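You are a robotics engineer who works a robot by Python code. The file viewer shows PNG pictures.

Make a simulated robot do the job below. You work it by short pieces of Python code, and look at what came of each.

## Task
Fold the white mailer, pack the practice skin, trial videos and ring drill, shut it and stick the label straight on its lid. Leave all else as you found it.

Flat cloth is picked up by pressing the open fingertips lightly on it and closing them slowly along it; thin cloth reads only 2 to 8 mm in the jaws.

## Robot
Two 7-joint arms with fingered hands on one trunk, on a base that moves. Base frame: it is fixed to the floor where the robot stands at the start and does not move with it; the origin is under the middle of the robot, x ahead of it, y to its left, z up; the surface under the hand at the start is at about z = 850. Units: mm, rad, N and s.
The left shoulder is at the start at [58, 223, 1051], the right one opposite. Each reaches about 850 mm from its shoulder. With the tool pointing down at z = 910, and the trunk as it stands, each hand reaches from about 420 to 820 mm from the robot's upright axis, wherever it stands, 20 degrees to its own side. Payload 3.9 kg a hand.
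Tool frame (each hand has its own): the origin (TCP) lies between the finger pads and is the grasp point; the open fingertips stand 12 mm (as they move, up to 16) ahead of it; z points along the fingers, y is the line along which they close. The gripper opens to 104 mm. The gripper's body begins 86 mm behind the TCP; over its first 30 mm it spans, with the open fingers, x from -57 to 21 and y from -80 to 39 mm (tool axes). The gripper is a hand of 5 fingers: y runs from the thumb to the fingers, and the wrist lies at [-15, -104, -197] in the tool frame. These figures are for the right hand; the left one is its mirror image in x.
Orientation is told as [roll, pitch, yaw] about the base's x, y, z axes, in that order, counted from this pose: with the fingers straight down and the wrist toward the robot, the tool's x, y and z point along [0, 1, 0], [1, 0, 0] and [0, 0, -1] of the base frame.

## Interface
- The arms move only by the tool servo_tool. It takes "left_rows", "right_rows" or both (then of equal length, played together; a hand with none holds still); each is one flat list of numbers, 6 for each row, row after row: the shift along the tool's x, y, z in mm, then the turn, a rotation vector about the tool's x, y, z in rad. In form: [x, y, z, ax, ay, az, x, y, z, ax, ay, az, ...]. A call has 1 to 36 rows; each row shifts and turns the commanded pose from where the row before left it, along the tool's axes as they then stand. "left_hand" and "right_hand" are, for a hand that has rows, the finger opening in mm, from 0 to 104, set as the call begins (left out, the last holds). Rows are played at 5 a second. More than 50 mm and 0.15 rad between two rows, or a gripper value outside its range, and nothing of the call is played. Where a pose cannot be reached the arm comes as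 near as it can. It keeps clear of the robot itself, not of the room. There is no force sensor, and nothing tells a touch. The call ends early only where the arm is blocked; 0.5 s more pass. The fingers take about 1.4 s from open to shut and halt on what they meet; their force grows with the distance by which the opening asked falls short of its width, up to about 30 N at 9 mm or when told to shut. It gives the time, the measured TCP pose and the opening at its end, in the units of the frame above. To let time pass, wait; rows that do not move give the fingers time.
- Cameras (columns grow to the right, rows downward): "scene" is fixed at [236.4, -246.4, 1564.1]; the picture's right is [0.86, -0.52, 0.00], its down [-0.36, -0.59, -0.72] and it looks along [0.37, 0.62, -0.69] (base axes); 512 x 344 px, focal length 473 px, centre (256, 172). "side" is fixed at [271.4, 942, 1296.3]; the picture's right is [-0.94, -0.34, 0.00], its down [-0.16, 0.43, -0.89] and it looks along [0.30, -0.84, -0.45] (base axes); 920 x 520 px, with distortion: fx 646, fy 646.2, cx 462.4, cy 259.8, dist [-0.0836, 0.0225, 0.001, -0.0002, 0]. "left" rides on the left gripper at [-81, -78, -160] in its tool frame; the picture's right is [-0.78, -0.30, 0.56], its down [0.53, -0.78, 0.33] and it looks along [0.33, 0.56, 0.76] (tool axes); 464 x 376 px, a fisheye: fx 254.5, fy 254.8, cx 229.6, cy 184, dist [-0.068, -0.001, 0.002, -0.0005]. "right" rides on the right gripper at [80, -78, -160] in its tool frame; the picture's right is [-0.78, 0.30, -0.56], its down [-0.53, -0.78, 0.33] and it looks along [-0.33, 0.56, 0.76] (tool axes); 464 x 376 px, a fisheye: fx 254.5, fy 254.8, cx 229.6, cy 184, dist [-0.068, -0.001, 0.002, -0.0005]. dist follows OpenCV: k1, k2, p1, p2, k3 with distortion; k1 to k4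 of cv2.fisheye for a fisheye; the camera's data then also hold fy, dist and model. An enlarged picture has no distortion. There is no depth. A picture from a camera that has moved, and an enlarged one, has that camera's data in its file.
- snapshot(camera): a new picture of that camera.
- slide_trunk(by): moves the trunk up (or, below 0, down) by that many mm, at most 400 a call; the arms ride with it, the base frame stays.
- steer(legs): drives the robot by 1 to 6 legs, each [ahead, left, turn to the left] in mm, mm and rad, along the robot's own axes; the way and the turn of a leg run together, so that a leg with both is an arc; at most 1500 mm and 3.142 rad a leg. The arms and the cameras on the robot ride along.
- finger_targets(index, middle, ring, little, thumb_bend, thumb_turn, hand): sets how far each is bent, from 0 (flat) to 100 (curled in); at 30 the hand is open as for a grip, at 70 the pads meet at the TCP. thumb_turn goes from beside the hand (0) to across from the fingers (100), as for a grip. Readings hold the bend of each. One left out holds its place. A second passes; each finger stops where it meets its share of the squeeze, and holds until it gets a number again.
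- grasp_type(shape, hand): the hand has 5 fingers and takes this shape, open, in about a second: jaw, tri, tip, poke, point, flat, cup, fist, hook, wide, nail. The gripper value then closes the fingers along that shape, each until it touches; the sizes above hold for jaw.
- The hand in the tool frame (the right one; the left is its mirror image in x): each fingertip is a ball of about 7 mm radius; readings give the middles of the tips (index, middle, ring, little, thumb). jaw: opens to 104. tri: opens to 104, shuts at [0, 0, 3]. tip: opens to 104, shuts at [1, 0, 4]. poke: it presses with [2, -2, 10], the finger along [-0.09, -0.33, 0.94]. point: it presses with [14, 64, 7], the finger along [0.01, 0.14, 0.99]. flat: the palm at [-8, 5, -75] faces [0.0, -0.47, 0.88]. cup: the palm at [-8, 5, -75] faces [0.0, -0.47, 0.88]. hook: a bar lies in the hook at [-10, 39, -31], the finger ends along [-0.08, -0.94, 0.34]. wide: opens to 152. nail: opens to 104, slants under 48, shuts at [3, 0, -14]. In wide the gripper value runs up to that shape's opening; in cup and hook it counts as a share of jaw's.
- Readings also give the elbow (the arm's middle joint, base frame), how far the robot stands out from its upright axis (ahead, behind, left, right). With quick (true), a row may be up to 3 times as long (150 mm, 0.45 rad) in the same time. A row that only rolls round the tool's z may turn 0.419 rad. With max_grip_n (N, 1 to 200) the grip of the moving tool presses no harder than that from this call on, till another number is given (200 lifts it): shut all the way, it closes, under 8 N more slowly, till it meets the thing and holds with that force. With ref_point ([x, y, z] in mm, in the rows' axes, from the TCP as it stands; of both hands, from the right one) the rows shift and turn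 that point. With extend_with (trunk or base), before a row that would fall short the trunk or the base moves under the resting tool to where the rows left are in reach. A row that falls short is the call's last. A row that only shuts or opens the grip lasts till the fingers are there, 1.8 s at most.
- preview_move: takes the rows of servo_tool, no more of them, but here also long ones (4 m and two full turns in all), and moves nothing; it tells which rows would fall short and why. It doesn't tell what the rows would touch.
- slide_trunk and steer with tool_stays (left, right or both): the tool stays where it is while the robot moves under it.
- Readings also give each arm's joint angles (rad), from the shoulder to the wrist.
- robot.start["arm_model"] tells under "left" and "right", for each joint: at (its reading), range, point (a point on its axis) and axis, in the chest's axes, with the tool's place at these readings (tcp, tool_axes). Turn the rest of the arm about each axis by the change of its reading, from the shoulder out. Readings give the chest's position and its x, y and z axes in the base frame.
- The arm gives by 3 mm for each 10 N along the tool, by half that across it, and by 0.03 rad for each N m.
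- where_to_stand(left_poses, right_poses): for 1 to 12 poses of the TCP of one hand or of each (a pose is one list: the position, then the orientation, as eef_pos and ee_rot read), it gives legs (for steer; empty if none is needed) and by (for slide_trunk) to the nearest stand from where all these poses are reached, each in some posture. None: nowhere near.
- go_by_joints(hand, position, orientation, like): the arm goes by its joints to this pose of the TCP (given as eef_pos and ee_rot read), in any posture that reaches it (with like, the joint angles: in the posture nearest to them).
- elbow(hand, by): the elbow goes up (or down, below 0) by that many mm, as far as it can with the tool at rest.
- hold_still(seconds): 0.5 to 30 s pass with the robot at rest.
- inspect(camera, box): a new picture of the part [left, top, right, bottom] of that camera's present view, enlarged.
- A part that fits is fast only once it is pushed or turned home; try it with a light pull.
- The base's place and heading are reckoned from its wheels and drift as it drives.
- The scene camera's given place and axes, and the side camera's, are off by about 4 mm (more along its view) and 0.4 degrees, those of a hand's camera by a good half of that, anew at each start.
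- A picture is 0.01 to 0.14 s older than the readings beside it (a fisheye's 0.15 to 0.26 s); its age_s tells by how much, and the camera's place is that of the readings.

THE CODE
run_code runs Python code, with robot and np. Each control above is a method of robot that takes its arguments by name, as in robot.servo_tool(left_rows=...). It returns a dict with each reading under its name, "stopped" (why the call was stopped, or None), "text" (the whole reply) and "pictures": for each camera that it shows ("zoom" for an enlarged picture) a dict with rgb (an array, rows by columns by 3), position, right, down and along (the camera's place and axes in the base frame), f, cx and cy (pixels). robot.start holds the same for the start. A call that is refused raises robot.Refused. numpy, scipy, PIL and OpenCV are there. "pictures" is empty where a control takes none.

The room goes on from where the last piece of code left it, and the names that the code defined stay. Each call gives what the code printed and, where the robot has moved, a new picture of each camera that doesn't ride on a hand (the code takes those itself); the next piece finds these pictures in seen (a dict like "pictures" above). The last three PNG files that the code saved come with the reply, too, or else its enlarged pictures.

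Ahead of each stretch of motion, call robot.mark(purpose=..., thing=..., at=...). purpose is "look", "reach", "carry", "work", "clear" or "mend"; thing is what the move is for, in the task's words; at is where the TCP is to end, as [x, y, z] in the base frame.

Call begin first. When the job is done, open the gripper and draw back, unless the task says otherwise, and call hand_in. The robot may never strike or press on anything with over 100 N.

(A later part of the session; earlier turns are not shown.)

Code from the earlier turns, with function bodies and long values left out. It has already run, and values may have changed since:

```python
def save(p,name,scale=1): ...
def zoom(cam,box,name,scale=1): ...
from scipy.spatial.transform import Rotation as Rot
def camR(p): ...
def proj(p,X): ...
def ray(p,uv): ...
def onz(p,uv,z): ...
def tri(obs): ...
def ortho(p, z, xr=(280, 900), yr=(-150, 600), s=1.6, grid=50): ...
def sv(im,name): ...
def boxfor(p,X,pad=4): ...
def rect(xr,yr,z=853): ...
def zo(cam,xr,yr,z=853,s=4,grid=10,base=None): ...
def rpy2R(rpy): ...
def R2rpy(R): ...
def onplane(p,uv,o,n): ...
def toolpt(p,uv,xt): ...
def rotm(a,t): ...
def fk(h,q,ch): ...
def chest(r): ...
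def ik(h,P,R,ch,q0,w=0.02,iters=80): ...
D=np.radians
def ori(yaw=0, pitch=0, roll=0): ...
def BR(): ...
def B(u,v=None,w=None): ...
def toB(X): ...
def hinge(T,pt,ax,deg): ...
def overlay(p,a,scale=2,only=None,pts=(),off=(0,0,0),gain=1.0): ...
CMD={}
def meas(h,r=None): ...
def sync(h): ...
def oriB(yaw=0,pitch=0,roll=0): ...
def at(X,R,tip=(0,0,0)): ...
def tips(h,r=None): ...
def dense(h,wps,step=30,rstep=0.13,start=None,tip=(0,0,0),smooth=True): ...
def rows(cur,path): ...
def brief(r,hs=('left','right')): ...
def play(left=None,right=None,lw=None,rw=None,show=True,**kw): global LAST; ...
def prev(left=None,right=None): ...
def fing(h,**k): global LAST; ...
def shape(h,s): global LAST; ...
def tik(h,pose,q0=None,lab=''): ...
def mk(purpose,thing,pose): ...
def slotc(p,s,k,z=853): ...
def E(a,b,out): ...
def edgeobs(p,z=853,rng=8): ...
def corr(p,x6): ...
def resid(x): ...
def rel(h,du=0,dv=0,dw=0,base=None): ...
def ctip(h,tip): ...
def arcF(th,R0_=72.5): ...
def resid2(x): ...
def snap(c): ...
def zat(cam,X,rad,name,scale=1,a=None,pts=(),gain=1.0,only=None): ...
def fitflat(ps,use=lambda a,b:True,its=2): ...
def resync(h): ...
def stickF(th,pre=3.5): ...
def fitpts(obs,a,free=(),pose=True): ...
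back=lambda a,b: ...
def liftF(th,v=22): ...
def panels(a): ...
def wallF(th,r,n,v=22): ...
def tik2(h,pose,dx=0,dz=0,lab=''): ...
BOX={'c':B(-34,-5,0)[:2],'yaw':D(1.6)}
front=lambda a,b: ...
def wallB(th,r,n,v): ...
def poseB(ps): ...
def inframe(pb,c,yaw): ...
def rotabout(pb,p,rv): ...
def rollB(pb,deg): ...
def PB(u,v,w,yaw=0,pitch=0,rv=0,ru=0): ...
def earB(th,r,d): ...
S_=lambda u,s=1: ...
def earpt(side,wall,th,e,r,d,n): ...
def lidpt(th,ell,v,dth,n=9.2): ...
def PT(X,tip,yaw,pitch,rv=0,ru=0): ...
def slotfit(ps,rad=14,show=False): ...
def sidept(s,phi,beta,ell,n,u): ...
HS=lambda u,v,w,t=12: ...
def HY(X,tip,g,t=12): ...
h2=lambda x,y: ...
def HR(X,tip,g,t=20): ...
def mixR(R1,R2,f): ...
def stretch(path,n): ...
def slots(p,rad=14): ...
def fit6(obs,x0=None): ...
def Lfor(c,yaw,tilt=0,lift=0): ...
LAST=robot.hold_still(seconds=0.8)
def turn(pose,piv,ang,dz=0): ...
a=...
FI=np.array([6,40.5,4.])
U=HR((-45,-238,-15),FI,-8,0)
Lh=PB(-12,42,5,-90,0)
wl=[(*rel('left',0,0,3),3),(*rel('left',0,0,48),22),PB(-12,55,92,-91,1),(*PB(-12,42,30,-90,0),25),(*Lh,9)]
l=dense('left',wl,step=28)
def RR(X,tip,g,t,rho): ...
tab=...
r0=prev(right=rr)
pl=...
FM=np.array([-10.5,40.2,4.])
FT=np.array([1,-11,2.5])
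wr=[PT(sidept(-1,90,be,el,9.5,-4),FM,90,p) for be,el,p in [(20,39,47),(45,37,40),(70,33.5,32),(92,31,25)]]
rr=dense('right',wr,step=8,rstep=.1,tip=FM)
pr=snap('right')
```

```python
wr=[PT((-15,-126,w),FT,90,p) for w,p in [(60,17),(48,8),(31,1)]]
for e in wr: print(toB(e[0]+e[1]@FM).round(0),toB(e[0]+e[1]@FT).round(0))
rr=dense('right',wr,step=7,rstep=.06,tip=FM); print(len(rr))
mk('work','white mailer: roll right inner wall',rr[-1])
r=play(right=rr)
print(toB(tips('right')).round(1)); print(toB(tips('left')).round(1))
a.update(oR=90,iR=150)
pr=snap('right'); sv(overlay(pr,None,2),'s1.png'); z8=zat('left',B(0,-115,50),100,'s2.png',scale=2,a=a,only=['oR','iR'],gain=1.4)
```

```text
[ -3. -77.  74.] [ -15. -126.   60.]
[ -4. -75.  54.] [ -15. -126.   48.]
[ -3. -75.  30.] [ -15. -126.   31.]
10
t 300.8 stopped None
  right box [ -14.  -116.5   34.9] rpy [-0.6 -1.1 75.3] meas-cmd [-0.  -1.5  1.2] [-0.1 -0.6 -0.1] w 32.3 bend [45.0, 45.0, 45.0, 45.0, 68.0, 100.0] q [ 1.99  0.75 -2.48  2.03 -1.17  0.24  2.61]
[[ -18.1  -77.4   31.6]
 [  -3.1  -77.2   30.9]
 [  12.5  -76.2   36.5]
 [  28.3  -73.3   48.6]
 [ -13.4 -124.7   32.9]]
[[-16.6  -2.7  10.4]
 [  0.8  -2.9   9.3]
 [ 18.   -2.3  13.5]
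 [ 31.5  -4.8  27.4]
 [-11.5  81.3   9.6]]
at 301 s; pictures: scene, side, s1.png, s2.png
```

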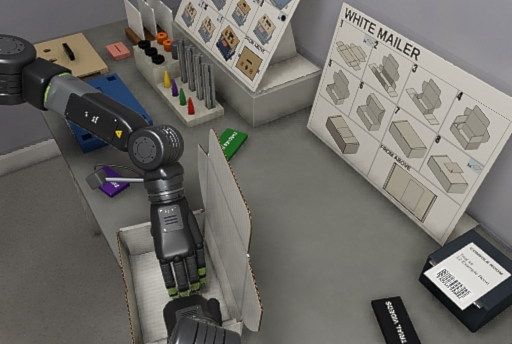

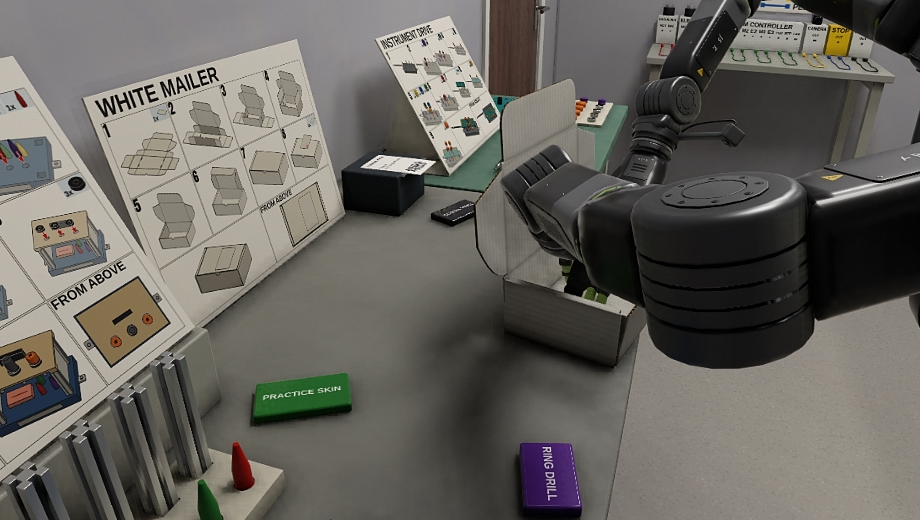

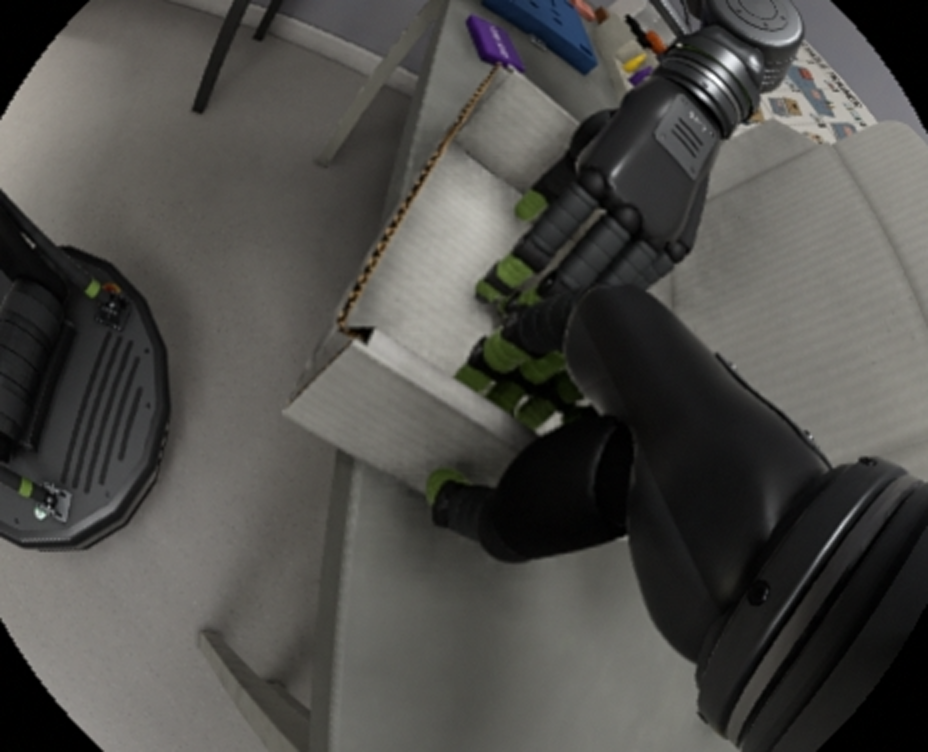

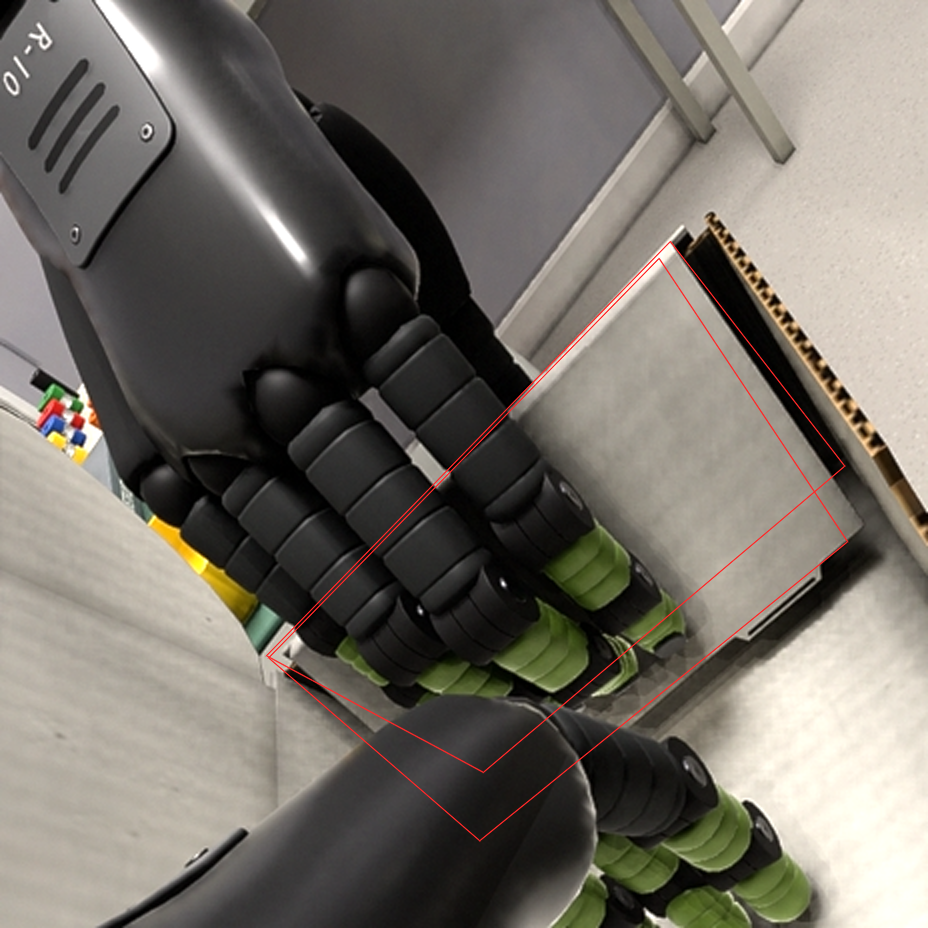

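```python
mk('work','white mailer: lock right inner wall',CMD['right'])
fing('right',index=70,middle=70,ring=70,little=68)
brief(LAST); print(toB(tips('right')).round(1)); print(toB(tips('left')).round(1))
pr=snap('right'); sv(overlay(pr,None,2),'s1.png'); z8=zat('left',B(-20,-115,30),75,'s2.png',scale=2,gain=1.4)
```

```text
right [58.0, 63.0, 62.0, 68.0, 68.0, 100.0] [[7.5, 19.1, 6.4], [-10.7, 17.2, 3.7], [-28.7, 16.0, 3.4], [-43.6, 13.1, -12.3], [0.1, -14.4, 4.3]] None
t 302.2 stopped None
  left box [-10.2  39.7  14.4] rpy [   0.5   -0.6 -104.3] meas-cmd [ 1.8 -2.3  9.4] [-0.7 -0.3  0.4] w 70.2 bend [43.0, 43.0, 43.0, 43.0, 43.0, 99.0] q [ 1.37  0.54 -1.65  1.57 -1.23  0.94  2.15]
  right box [ -14.5 -112.1   33.5] rpy [-0.7 -1.2 75.8] meas-cmd [-0.5  3.  -0.2] [ 0.  -0.7  0.4] w 19.6 bend [58.0, 63.0, 62.0, 68.0, 68.0, 100.0] q [ 1.98  0.74 -2.47  2.03 -1.17  0.24  2.61]
[[ -22.   -92.9   27.4]
 [  -3.8  -94.7   30.3]
 [  14.2  -95.8   30.8]
 [  28.9  -98.9   46.6]
 [ -14.4 -126.4   28.9]]
[[-16.5  -2.   11.3]
 [  0.9  -3.7  10.8]
 [ 18.1  -1.6  14.4]
 [ 31.6  -4.   28.3]
 [-11.   81.2  11.4]]
at 303 s; pictures: scene, side, s1.png, s2.png
```

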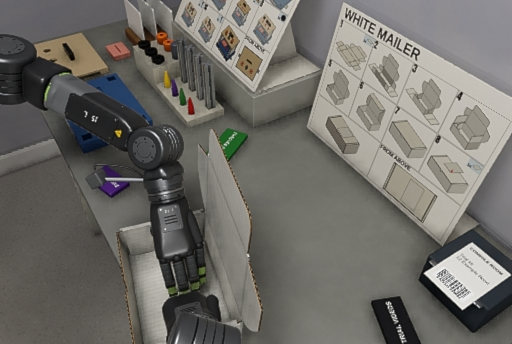

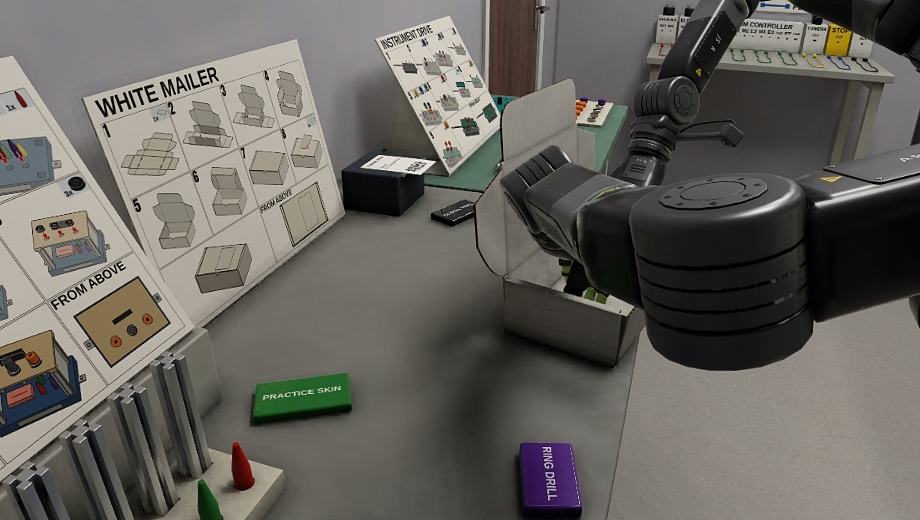

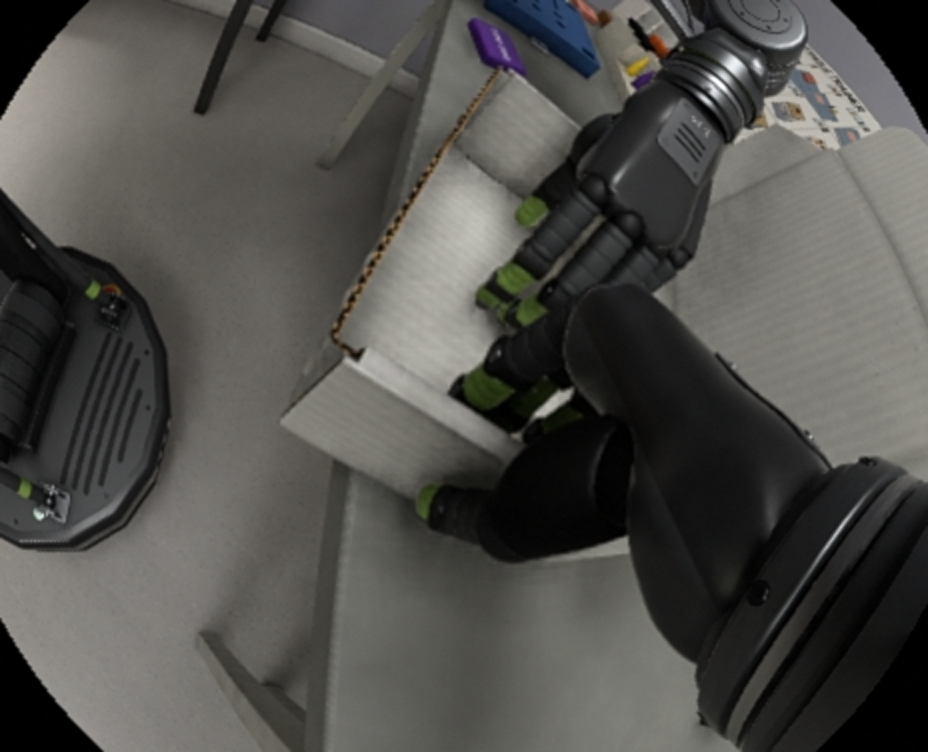

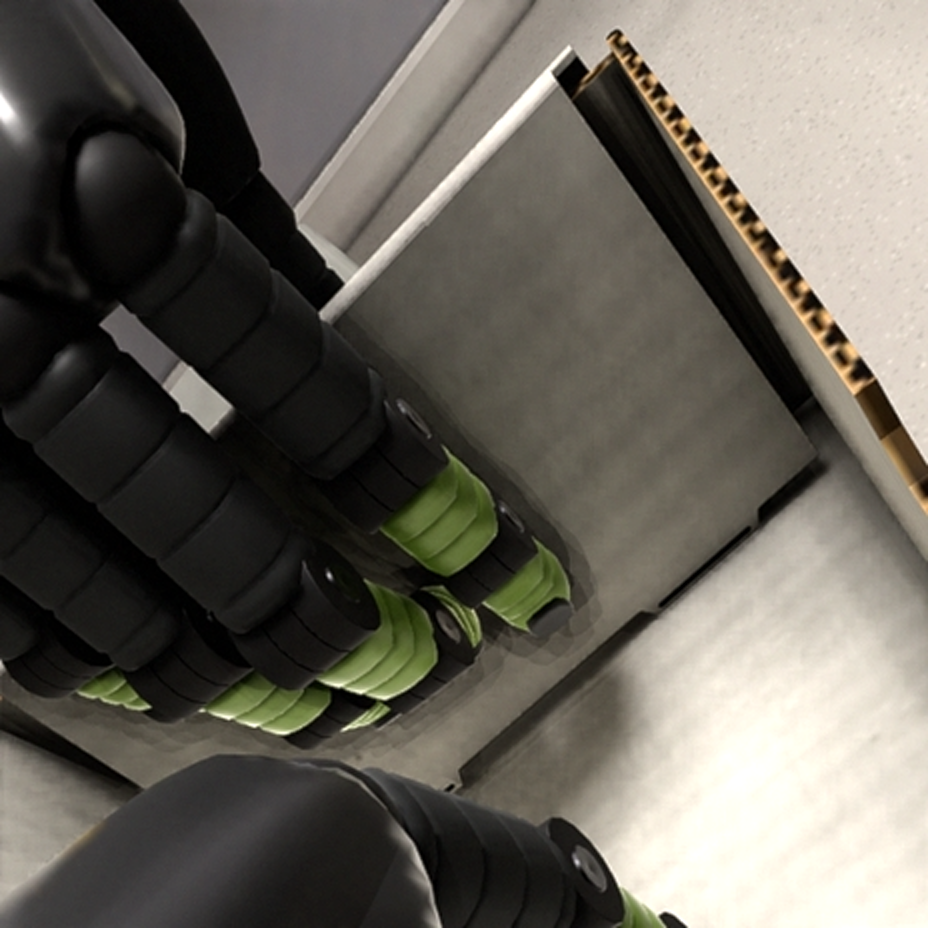

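```python
pb=poseB(CMD['right']); mid=np.array([-14,-110,30.])
def adj(dv,dw,dp):
    q=rotabout(pb,mid,[D(dp),0,0]); return inframe((q[0]+[0,dv,dw],q[1]),BOX['c'],BOX['yaw'])
P1=adj(-9,0,7)
mk('work','white mailer: lock right inner wall',P1)
r=play(right=dense('right',[P1],step=2.2,rstep=.03)+[P1])
print(toB(tips('right')).round(1)); print(toB(tips('left')).round(1))
pr=snap('right'); sv(overlay(pr,None,2),'s1.png'); z8=zat('left',B(-20,-115,30),75,'s2.png',scale=2,gain=1.4)
```

```text
t 304.5 stopped None
  right box [ -14.5 -122.3   32.7] rpy [-0.5 -8.  76. ] meas-cmd [-0.5  2.1 -0.3] [-0.1 -0.4  0.6] w 13.8 bend [60.0, 66.0, 65.0, 66.0, 68.0, 100.0] q [ 1.83  0.93 -2.31  2.03 -1.09  0.29  2.37]
[[ -20.2 -106.3   28.3]
 [  -3.4 -108.8   31.3]
 [  13.  -109.2   32.3]
 [  28.7 -110.2   45.7]
 [ -12.3 -134.4   28.3]]
[[-15.3  -5.5  11.6]
 [  2.4 -10.2  11.9]
 [ 19.2  -5.1  14.9]
 [ 32.7  -7.5  28.8]
 [ -8.6  76.6  11.9]]
at 305 s; pictures: scene, side, s1.png, s2.png
```

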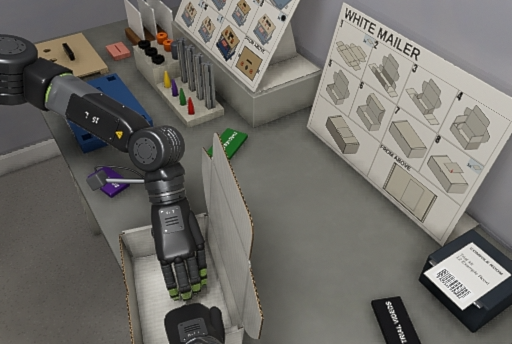

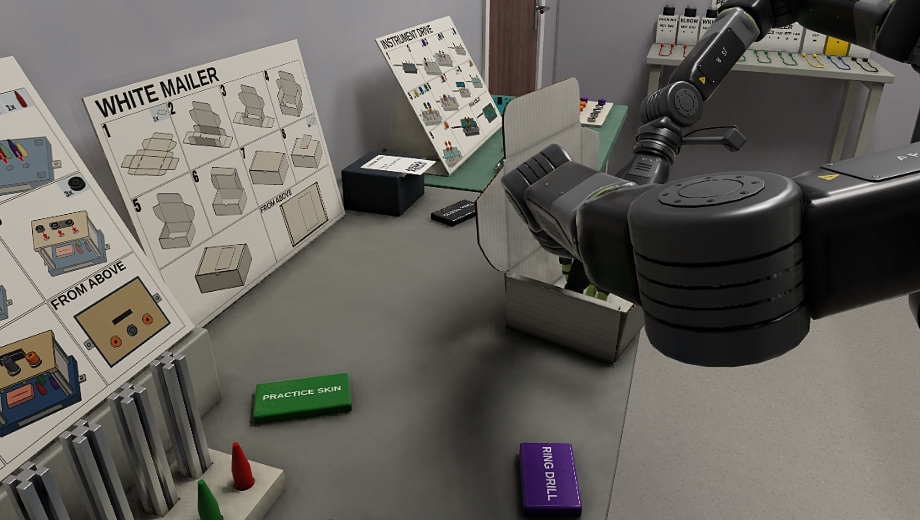

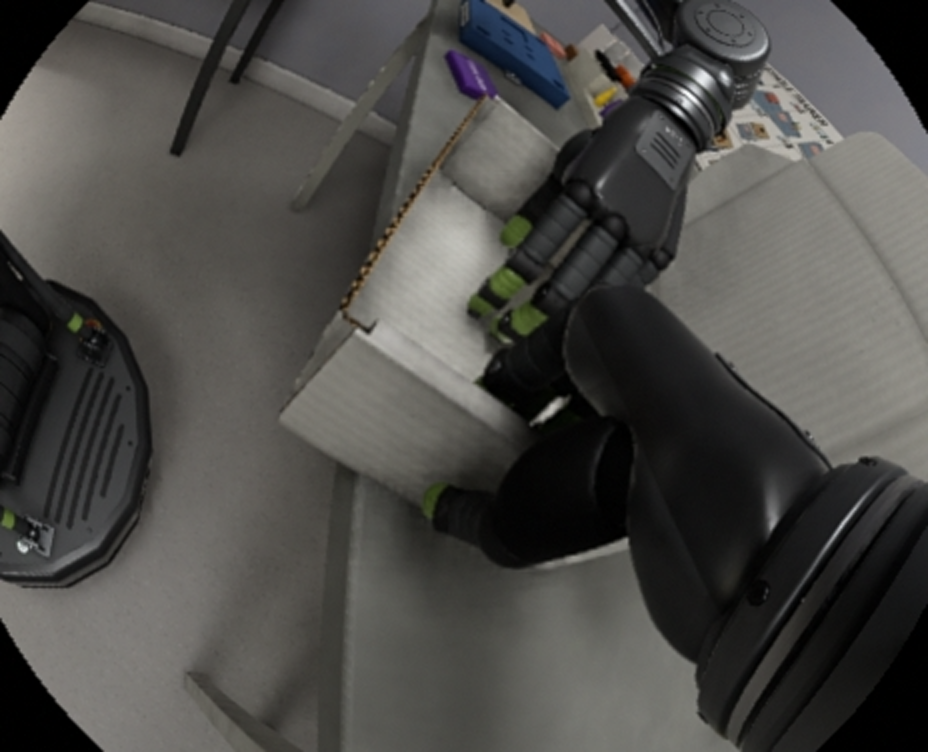

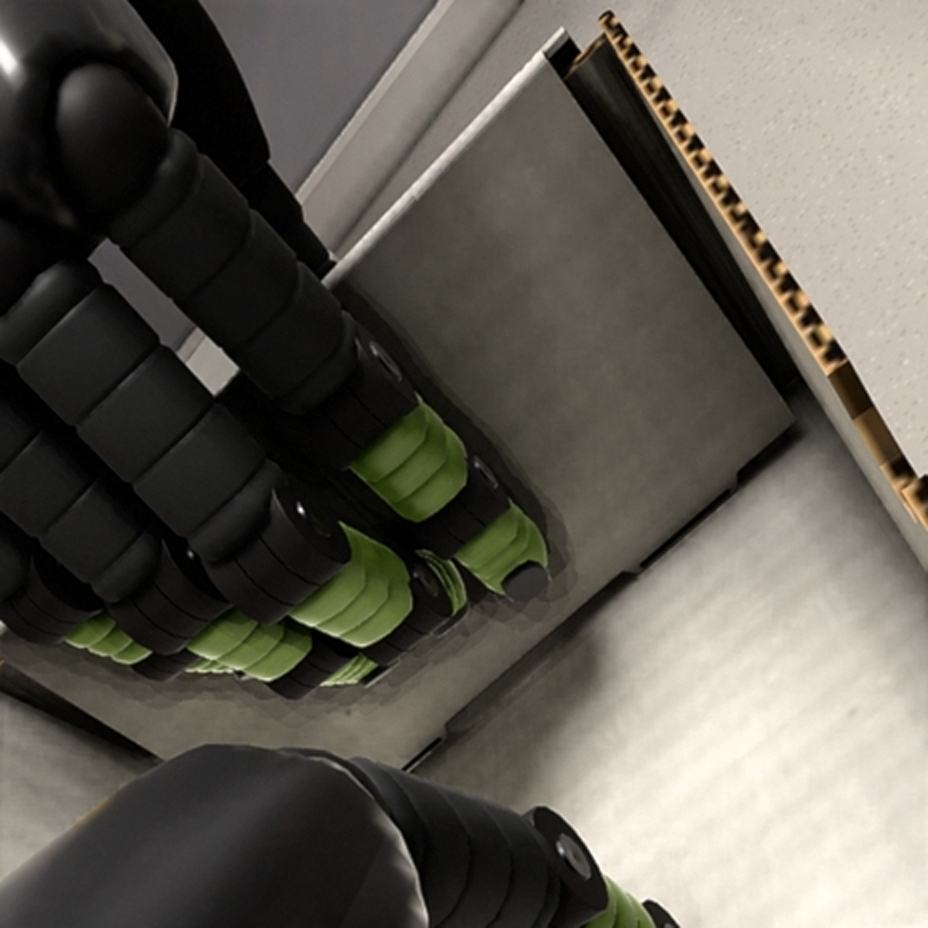

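```python
P2=adj(-10,-2,16)
mk('work','white mailer: lock right inner wall',P2)
r=play(right=dense('right',[P2],step=3,rstep=.035)+[P2])
print(toB(tips('right')).round(1)); print(toB(tips('left')).round(1))
pr=snap('right'); sv(overlay(pr,None,2),'s1.png'); z8=zat('left',B(-20,-115,30),75,'s2.png',scale=2,gain=1.4)
```

```text
t 306.3 stopped None
  right box [ -13.8 -122.2   30.9] rpy [ -0.7 -17.1  76.2] meas-cmd [0.2 3.7 0.7] [-0.1 -0.7  0.7] w 11.2 bend [61.0, 67.0, 66.0, 67.0, 65.0, 100.0] q [ 1.55  1.07 -2.04  2.   -0.89  0.34  2.03]
[[ -17.  -108.    28.3]
 [  -1.5 -109.2   31.5]
 [  14.4 -111.2   33.5]
 [  28.  -111.9   47.3]
 [ -13.5 -133.9   25.1]]
[[-13.8   0.6   9.7]
 [  3.    0.6  11. ]
 [ 19.7  -0.8  13.4]
 [ 33.2  -3.2  27.2]
 [-10.4  82.9  10.4]]
at 306 s; pictures: scene, side, s1.png, s2.png
```

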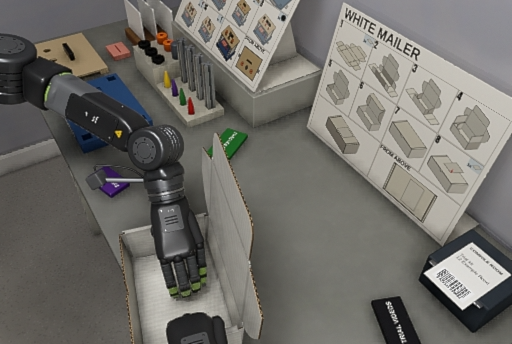

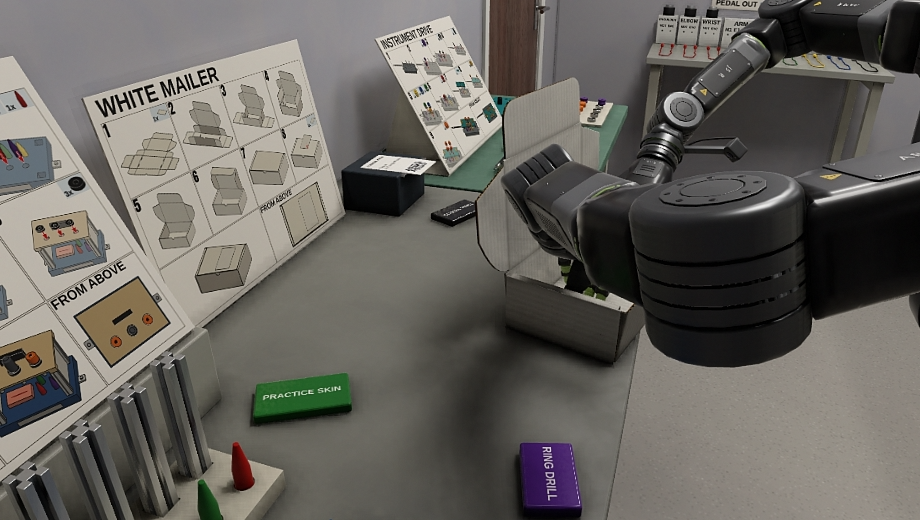

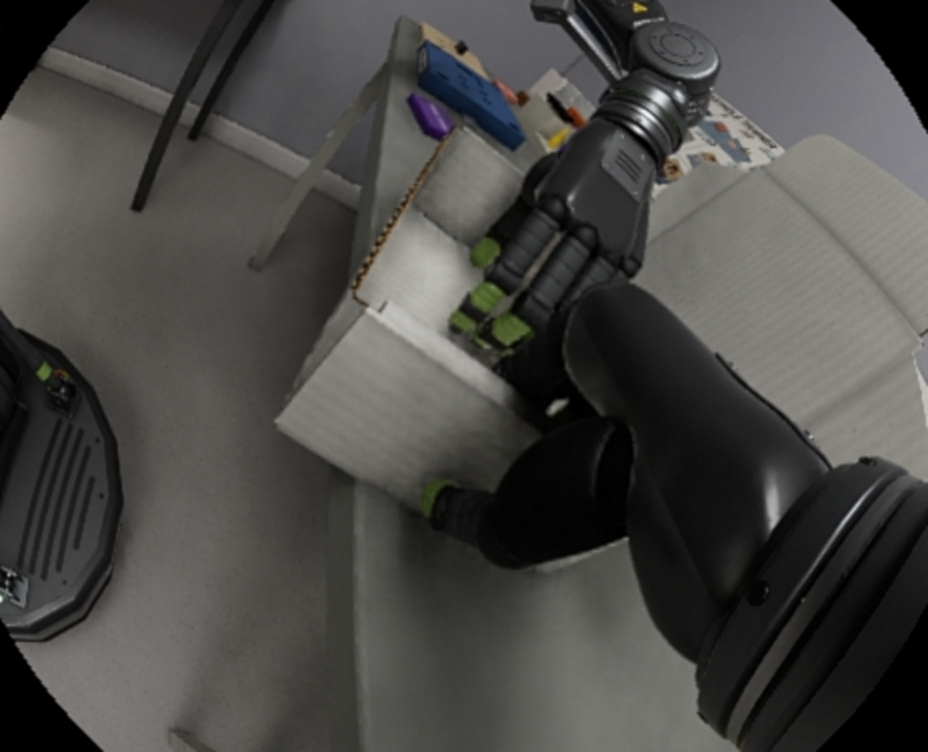

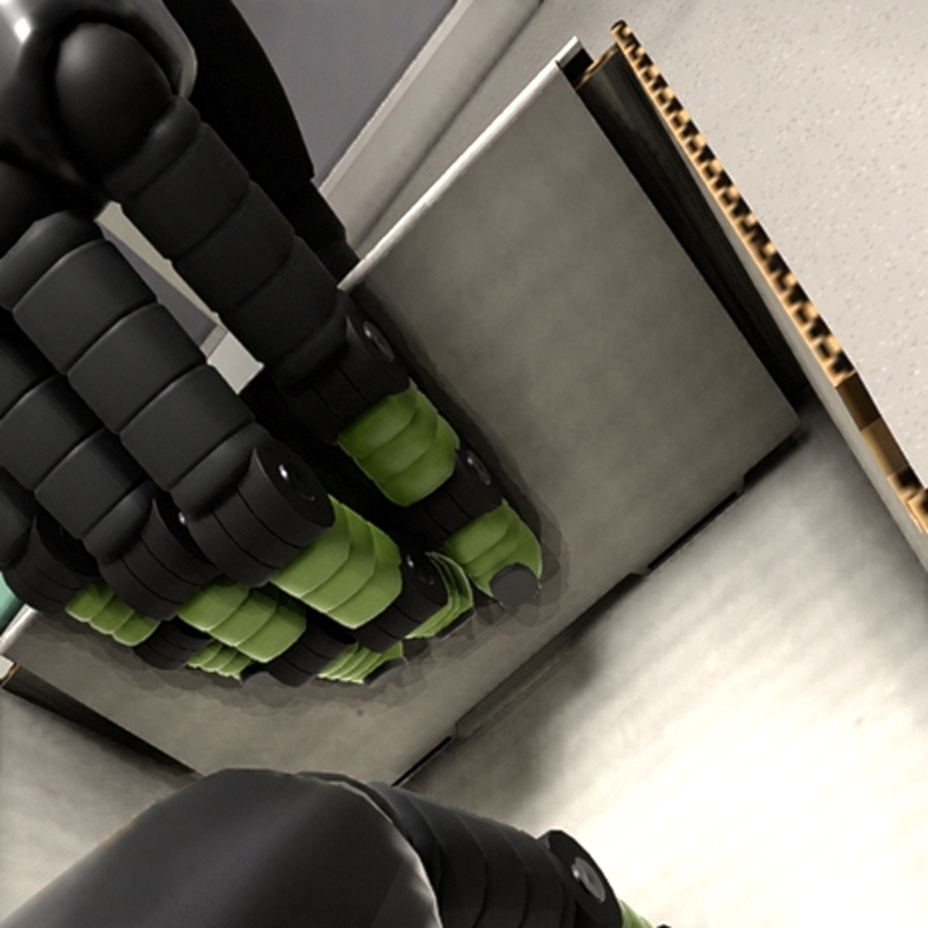

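```python
z1=zat('scene',B(0,20,40),150,'s1.png',scale=2,a=a,only=['base','oL','oR','F','B'])
pl=snap('left'); sv(overlay(pl,a,2,only=['base','oL','oR','F','B']),'s2.png'); sv(overlay(pr,a,2,only=['base','oL','oR','F','B']),'s3.png')
```

```text
at 306 s; pictures: s1.png, s2.png, s3.png
```

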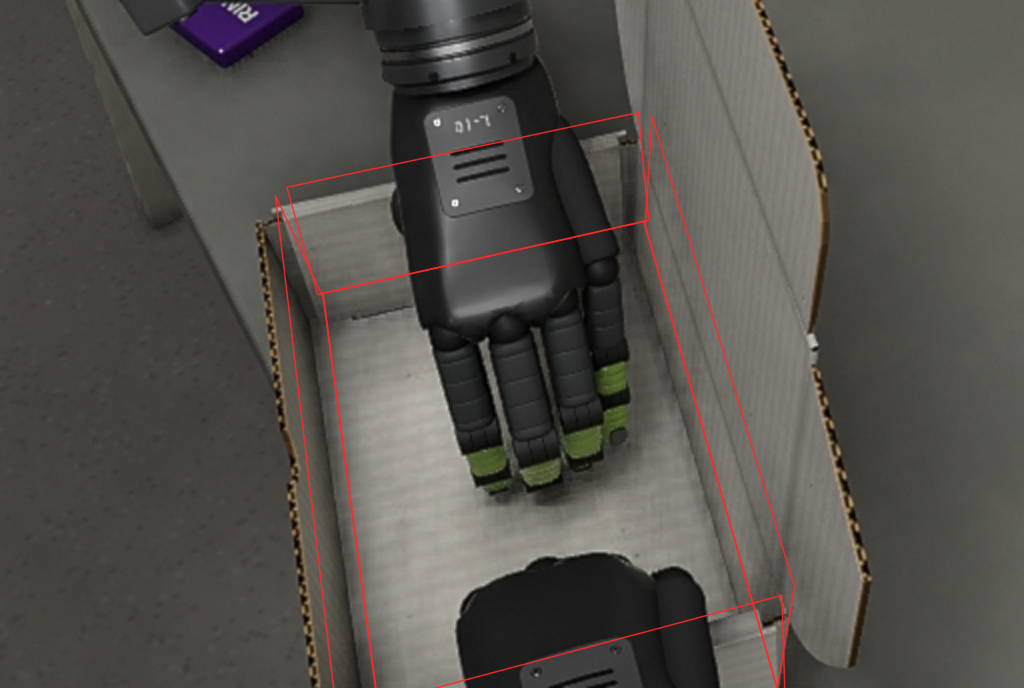

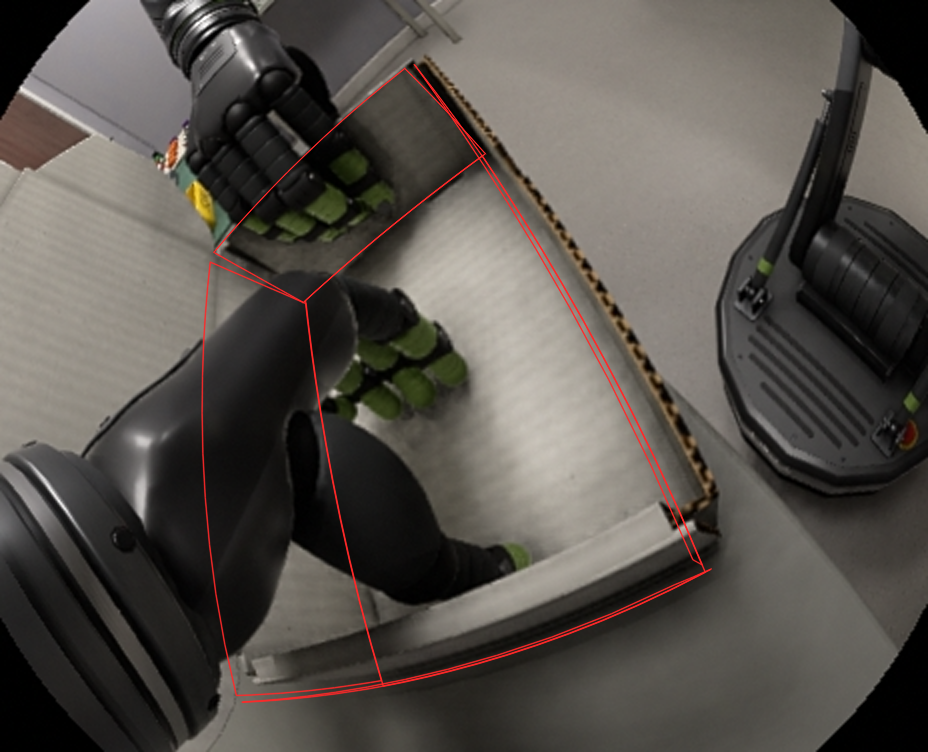

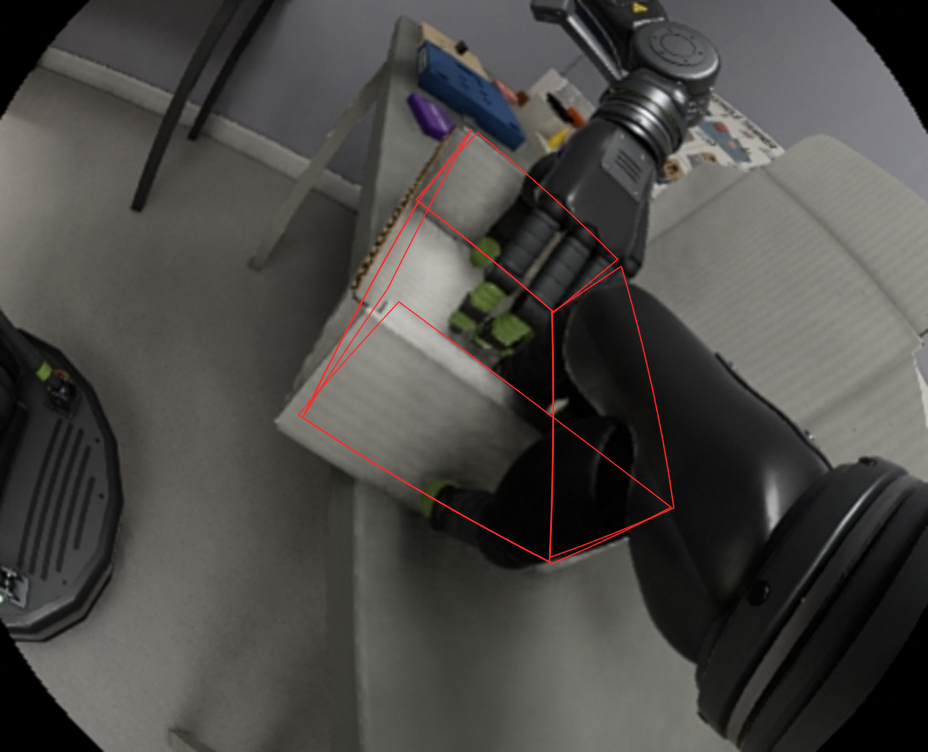

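```python
BOX['c']=B(-3,-9,0)[:2]
print(toB(tips('right')).round(1))
FT=np.array([0,-13,3.])
P3=PT((-11,-125,15),FT,90,-3)
mk('work','white mailer: lock right inner wall',P3)
fing('right',index=56,middle=56,ring=56,little=56)
r=play(right=dense('right',[P3],step=5,rstep=.09))
print(toB(tips('right')).round(1))
fing('right',index=74,middle=74,ring=72,little=66)
brief(LAST,['right']); print(toB(tips('right')).round(1))
pr=snap('right'); z8=zat('left',B(-20,-115,30),75,'s2.png',scale=2,gain=1.4)
```

```text
[[ -14.   -99.    28.3]
 [   1.5 -100.2   31.5]
 [  17.4 -102.2   33.5]
 [  31.  -102.9   47.3]
 [ -10.5 -124.9   25.1]]
right [43.0, 56.0, 56.0, 57.0, 66.0, 100.0] [[5.2, 36.2, 8.3], [-11.9, 26.2, 3.4], [-27.5, 26.0, 0.6], [-42.3, 26.8, -12.0], [-1.9, -14.5, 2.3]] None
t 309.0 stopped None
  right box [  -9.6 -114.6   16.9] rpy [-0.7  2.5 75.3] meas-cmd [ 1.4 -2.7 -0.4] [ 0.3 -0.8  0. ] w 32.9 bend [42.0, 56.0, 56.0, 57.0, 67.0, 100.0] q [ 1.97  0.73 -2.48  2.02 -1.31  0.28  2.74]
[[ -15.7  -76.7    6.7]
 [   1.1  -89.4   12.4]
 [  17.9  -88.6   15.5]
 [  32.6  -87.3   28.2]
 [  -9.7 -123.9   15.3]]
right [35.0, 72.0, 71.0, 66.0, 63.0, 100.0] [[7.0, 49.2, 6.1], [-9.9, 6.4, -2.4], [-27.0, 6.0, -1.0], [-42.0, 14.9, -11.6], [-0.3, -12.9, 1.7]] None
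t 310.1 stopped None
  right box [  -9.3 -108.5   15.4] rpy [-0.5  2.7 75.7] meas-cmd [ 1.7  3.3 -1.9] [ 0.2 -0.6  0.4] w 47.9 bend [35.0, 72.0, 71.0, 66.0, 63.0, 100.0] q [ 1.97  0.71 -2.48  2.01 -1.31  0.28  2.75]
[[ -16.5  -59.7    6.9]
 [   0.5 -102.    17.6]
 [  17.6 -102.3   16.4]
 [  32.5  -92.8   26.7]
 [  -8.9 -121.5   14.3]]
at 310 s; pictures: scene, side, s2.png
```

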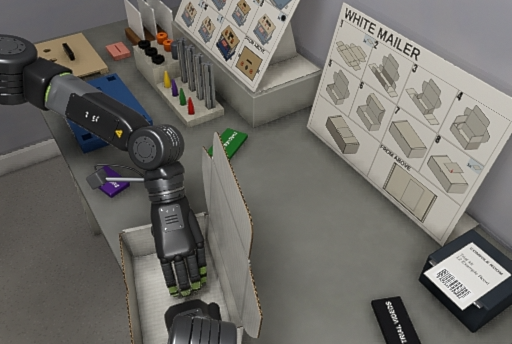

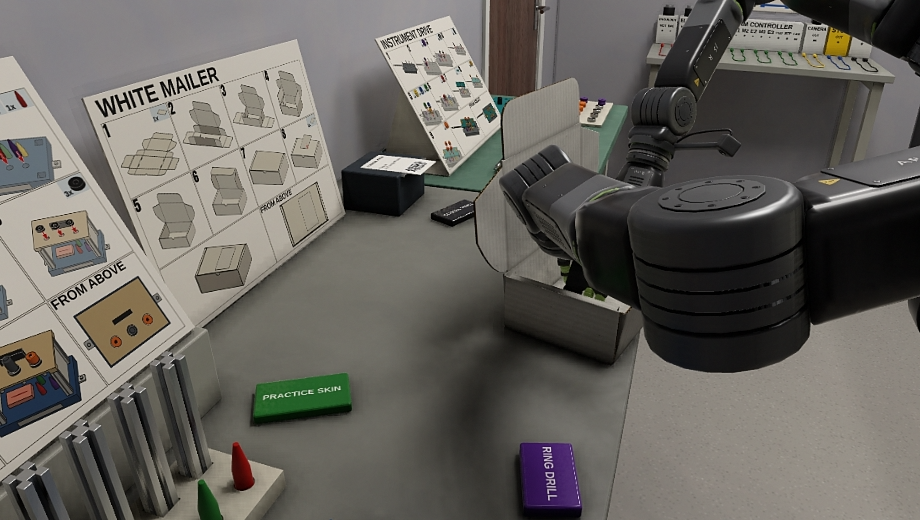

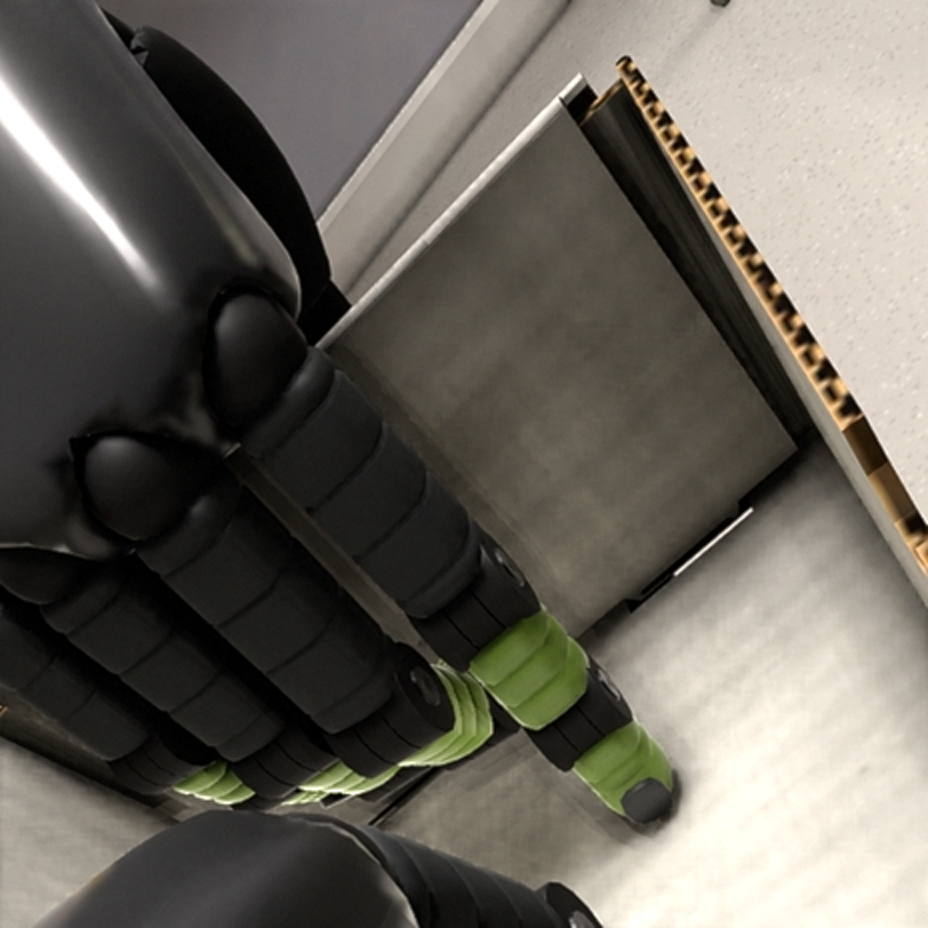

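```python
z8=zat('left',B(-42,-109,4),30,'s1.png',scale=2,gain=1.8)
z9=zat('left',B(35,-109,4),30,'s2.png',scale=2,gain=2.2)
z10=zat('right',B(-65,-113,72),25,'s3.png',scale=2,gain=1.2)
```

```text
at 310 s; pictures: s1.png, s2.png, s3.png
```

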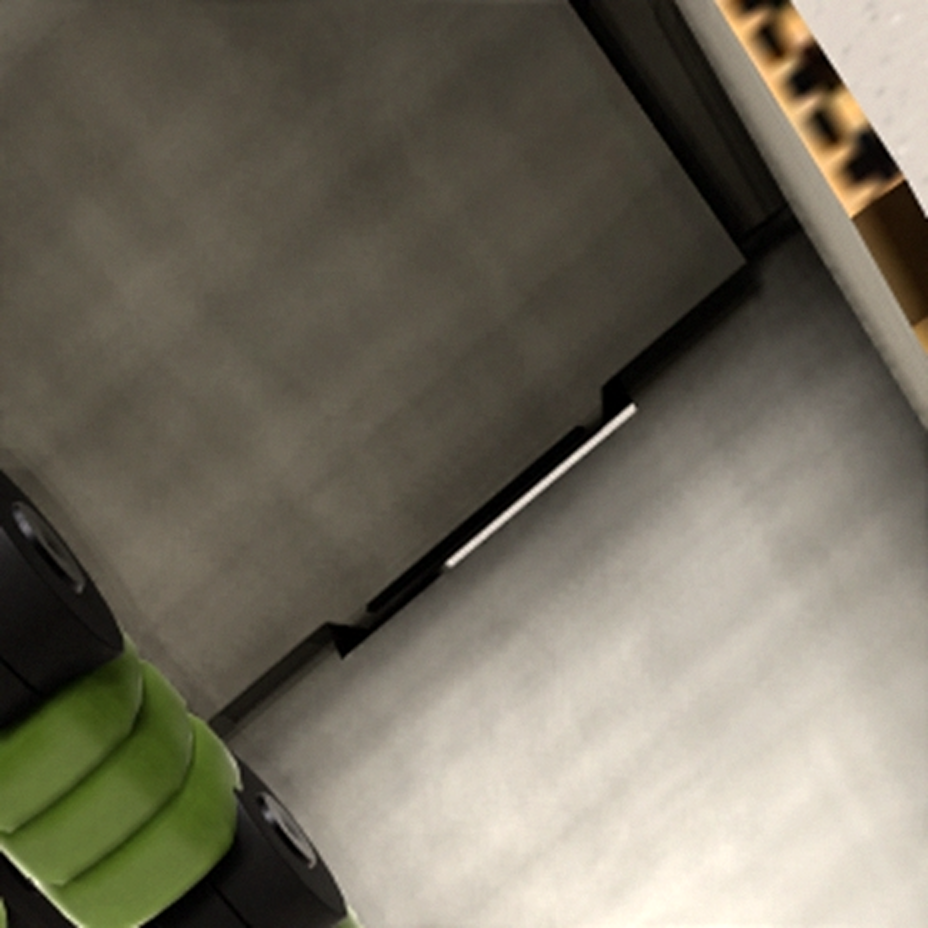

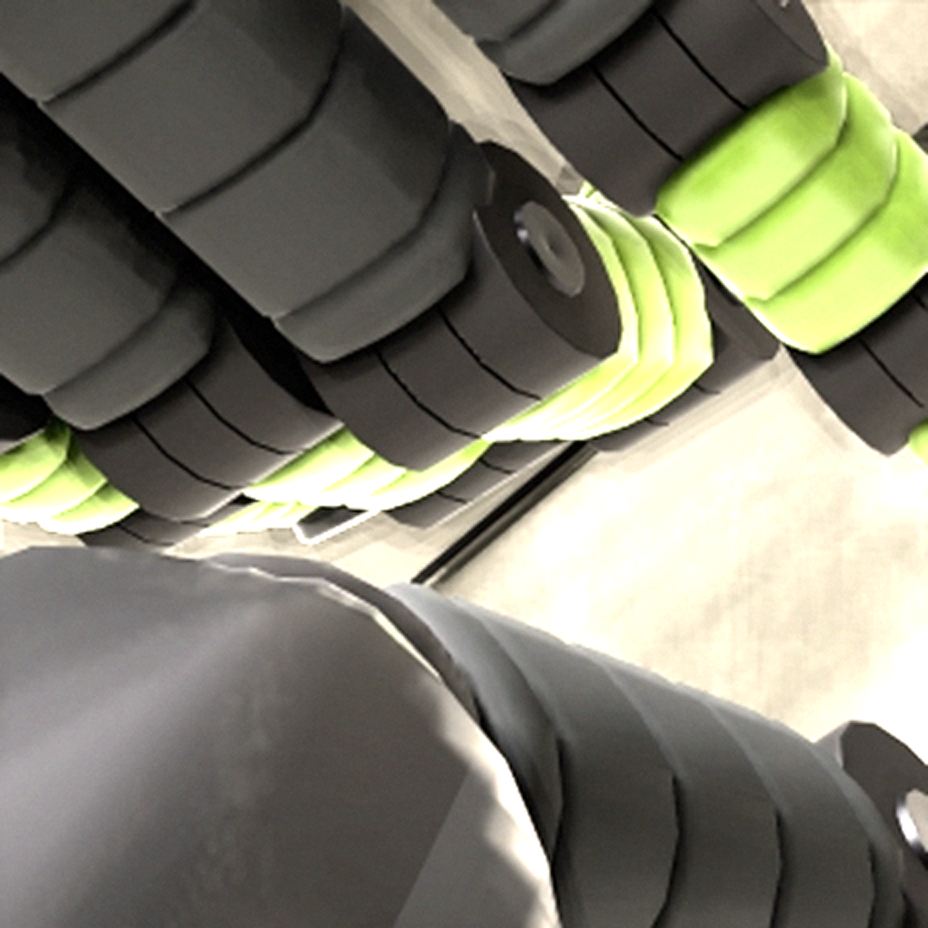

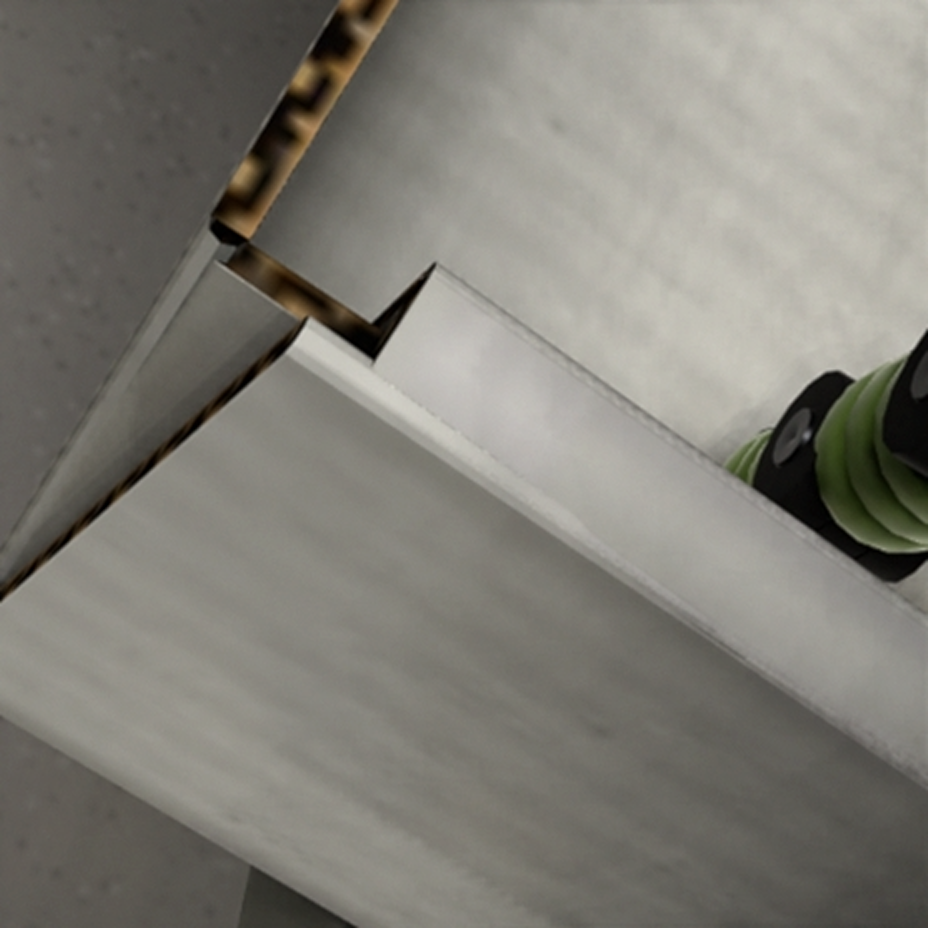

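```python
gL=poseB(rel('left',0,0,4.5)); gR=poseB(rel('right',0,0,-3))
c0=BOX['c'].copy(); y0=BOX['yaw']; c1=np.array([435.,210.]); y1=0.
ss=(1-np.cos(np.linspace(0,np.pi,10)))/2
l=[inframe(gL,c0+(c1-c0)*s,y0+(y1-y0)*s) for s in ss]; rr=[inframe(gR,c0+(c1-c0)*s,y0+(y1-y0)*s) for s in ss]
r0=prev(l,rr)
if 'every row' in r0['text']:
    mk('carry','white mailer',rr[-1])
    r=play(left=l,right=rr)
    BOX['c']=c1.copy(); BOX['yaw']=y1; a['iR']=180
    print(toB(tips('right')).round(1)); print(toB(tips('left')).round(1))
    z8=zat('left',B(-20,-115,30),75,'s2.png',scale=2,gain=1.4); z1=zat('scene',B(0,0,40),170,'s1.png',scale=2,a=a,only=['base','oL','oR','F','B'])
```

```text
every row is in reach
left fingertips at the last pose, as now bent (base frame): [[422.0, 221.0, 855.0], [439.0, 220.0, 855.0], [456.0, 218.0, 858.0], [470.0, 216.0, 872.0], [428.0, 303.0, 856.0]]
right fingertips at the last pose, as now bent (base frame): [[416.0, 148.0, 857.0], [434.0, 105.0, 867.0], [451.0, 105.0, 867.0], [466.0, 115.0, 877.0], [424.0, 86.0, 864.0]]
t 312.6 stopped None
  left box [49.1 89.6 14.7] rpy [  0.2  -0.3 -89.3] meas-cmd [ 1.7 -1.8  5.2] [-0.3 -0.2  0.7] w 68.4 bend [43.0, 43.0, 43.0, 43.0, 45.0, 98.0] q [ 1.38  0.54 -1.63  1.42 -1.24  0.89  2.27]
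  right box [ 88.  -64.7  16.3] rpy [-0.3  3.1 90.4] meas-cmd [1.3 2.  2. ] [-0.1 -0.3  0.4] w 54.8 bend [34.0, 73.0, 72.0, 66.0, 62.0, 100.0] q [ 1.65  0.6  -2.03  1.46 -0.91  0.77  2.05]
[[ -18.2  -59.2    8.7]
 [   1.4 -107.7   17. ]
 [  16.9 -106.9   18.5]
 [  32.6  -94.5   27.3]
 [  -9.5 -127.2   14.9]]
[[-12.7   7.6  10.3]
 [  3.8   6.   10.4]
 [ 20.7   7.7  14.4]
 [ 34.3   5.3  28.2]
 [-10.7  89.6  12.1]]
at 313 s; pictures: scene, side, s2.png, s1.png
```

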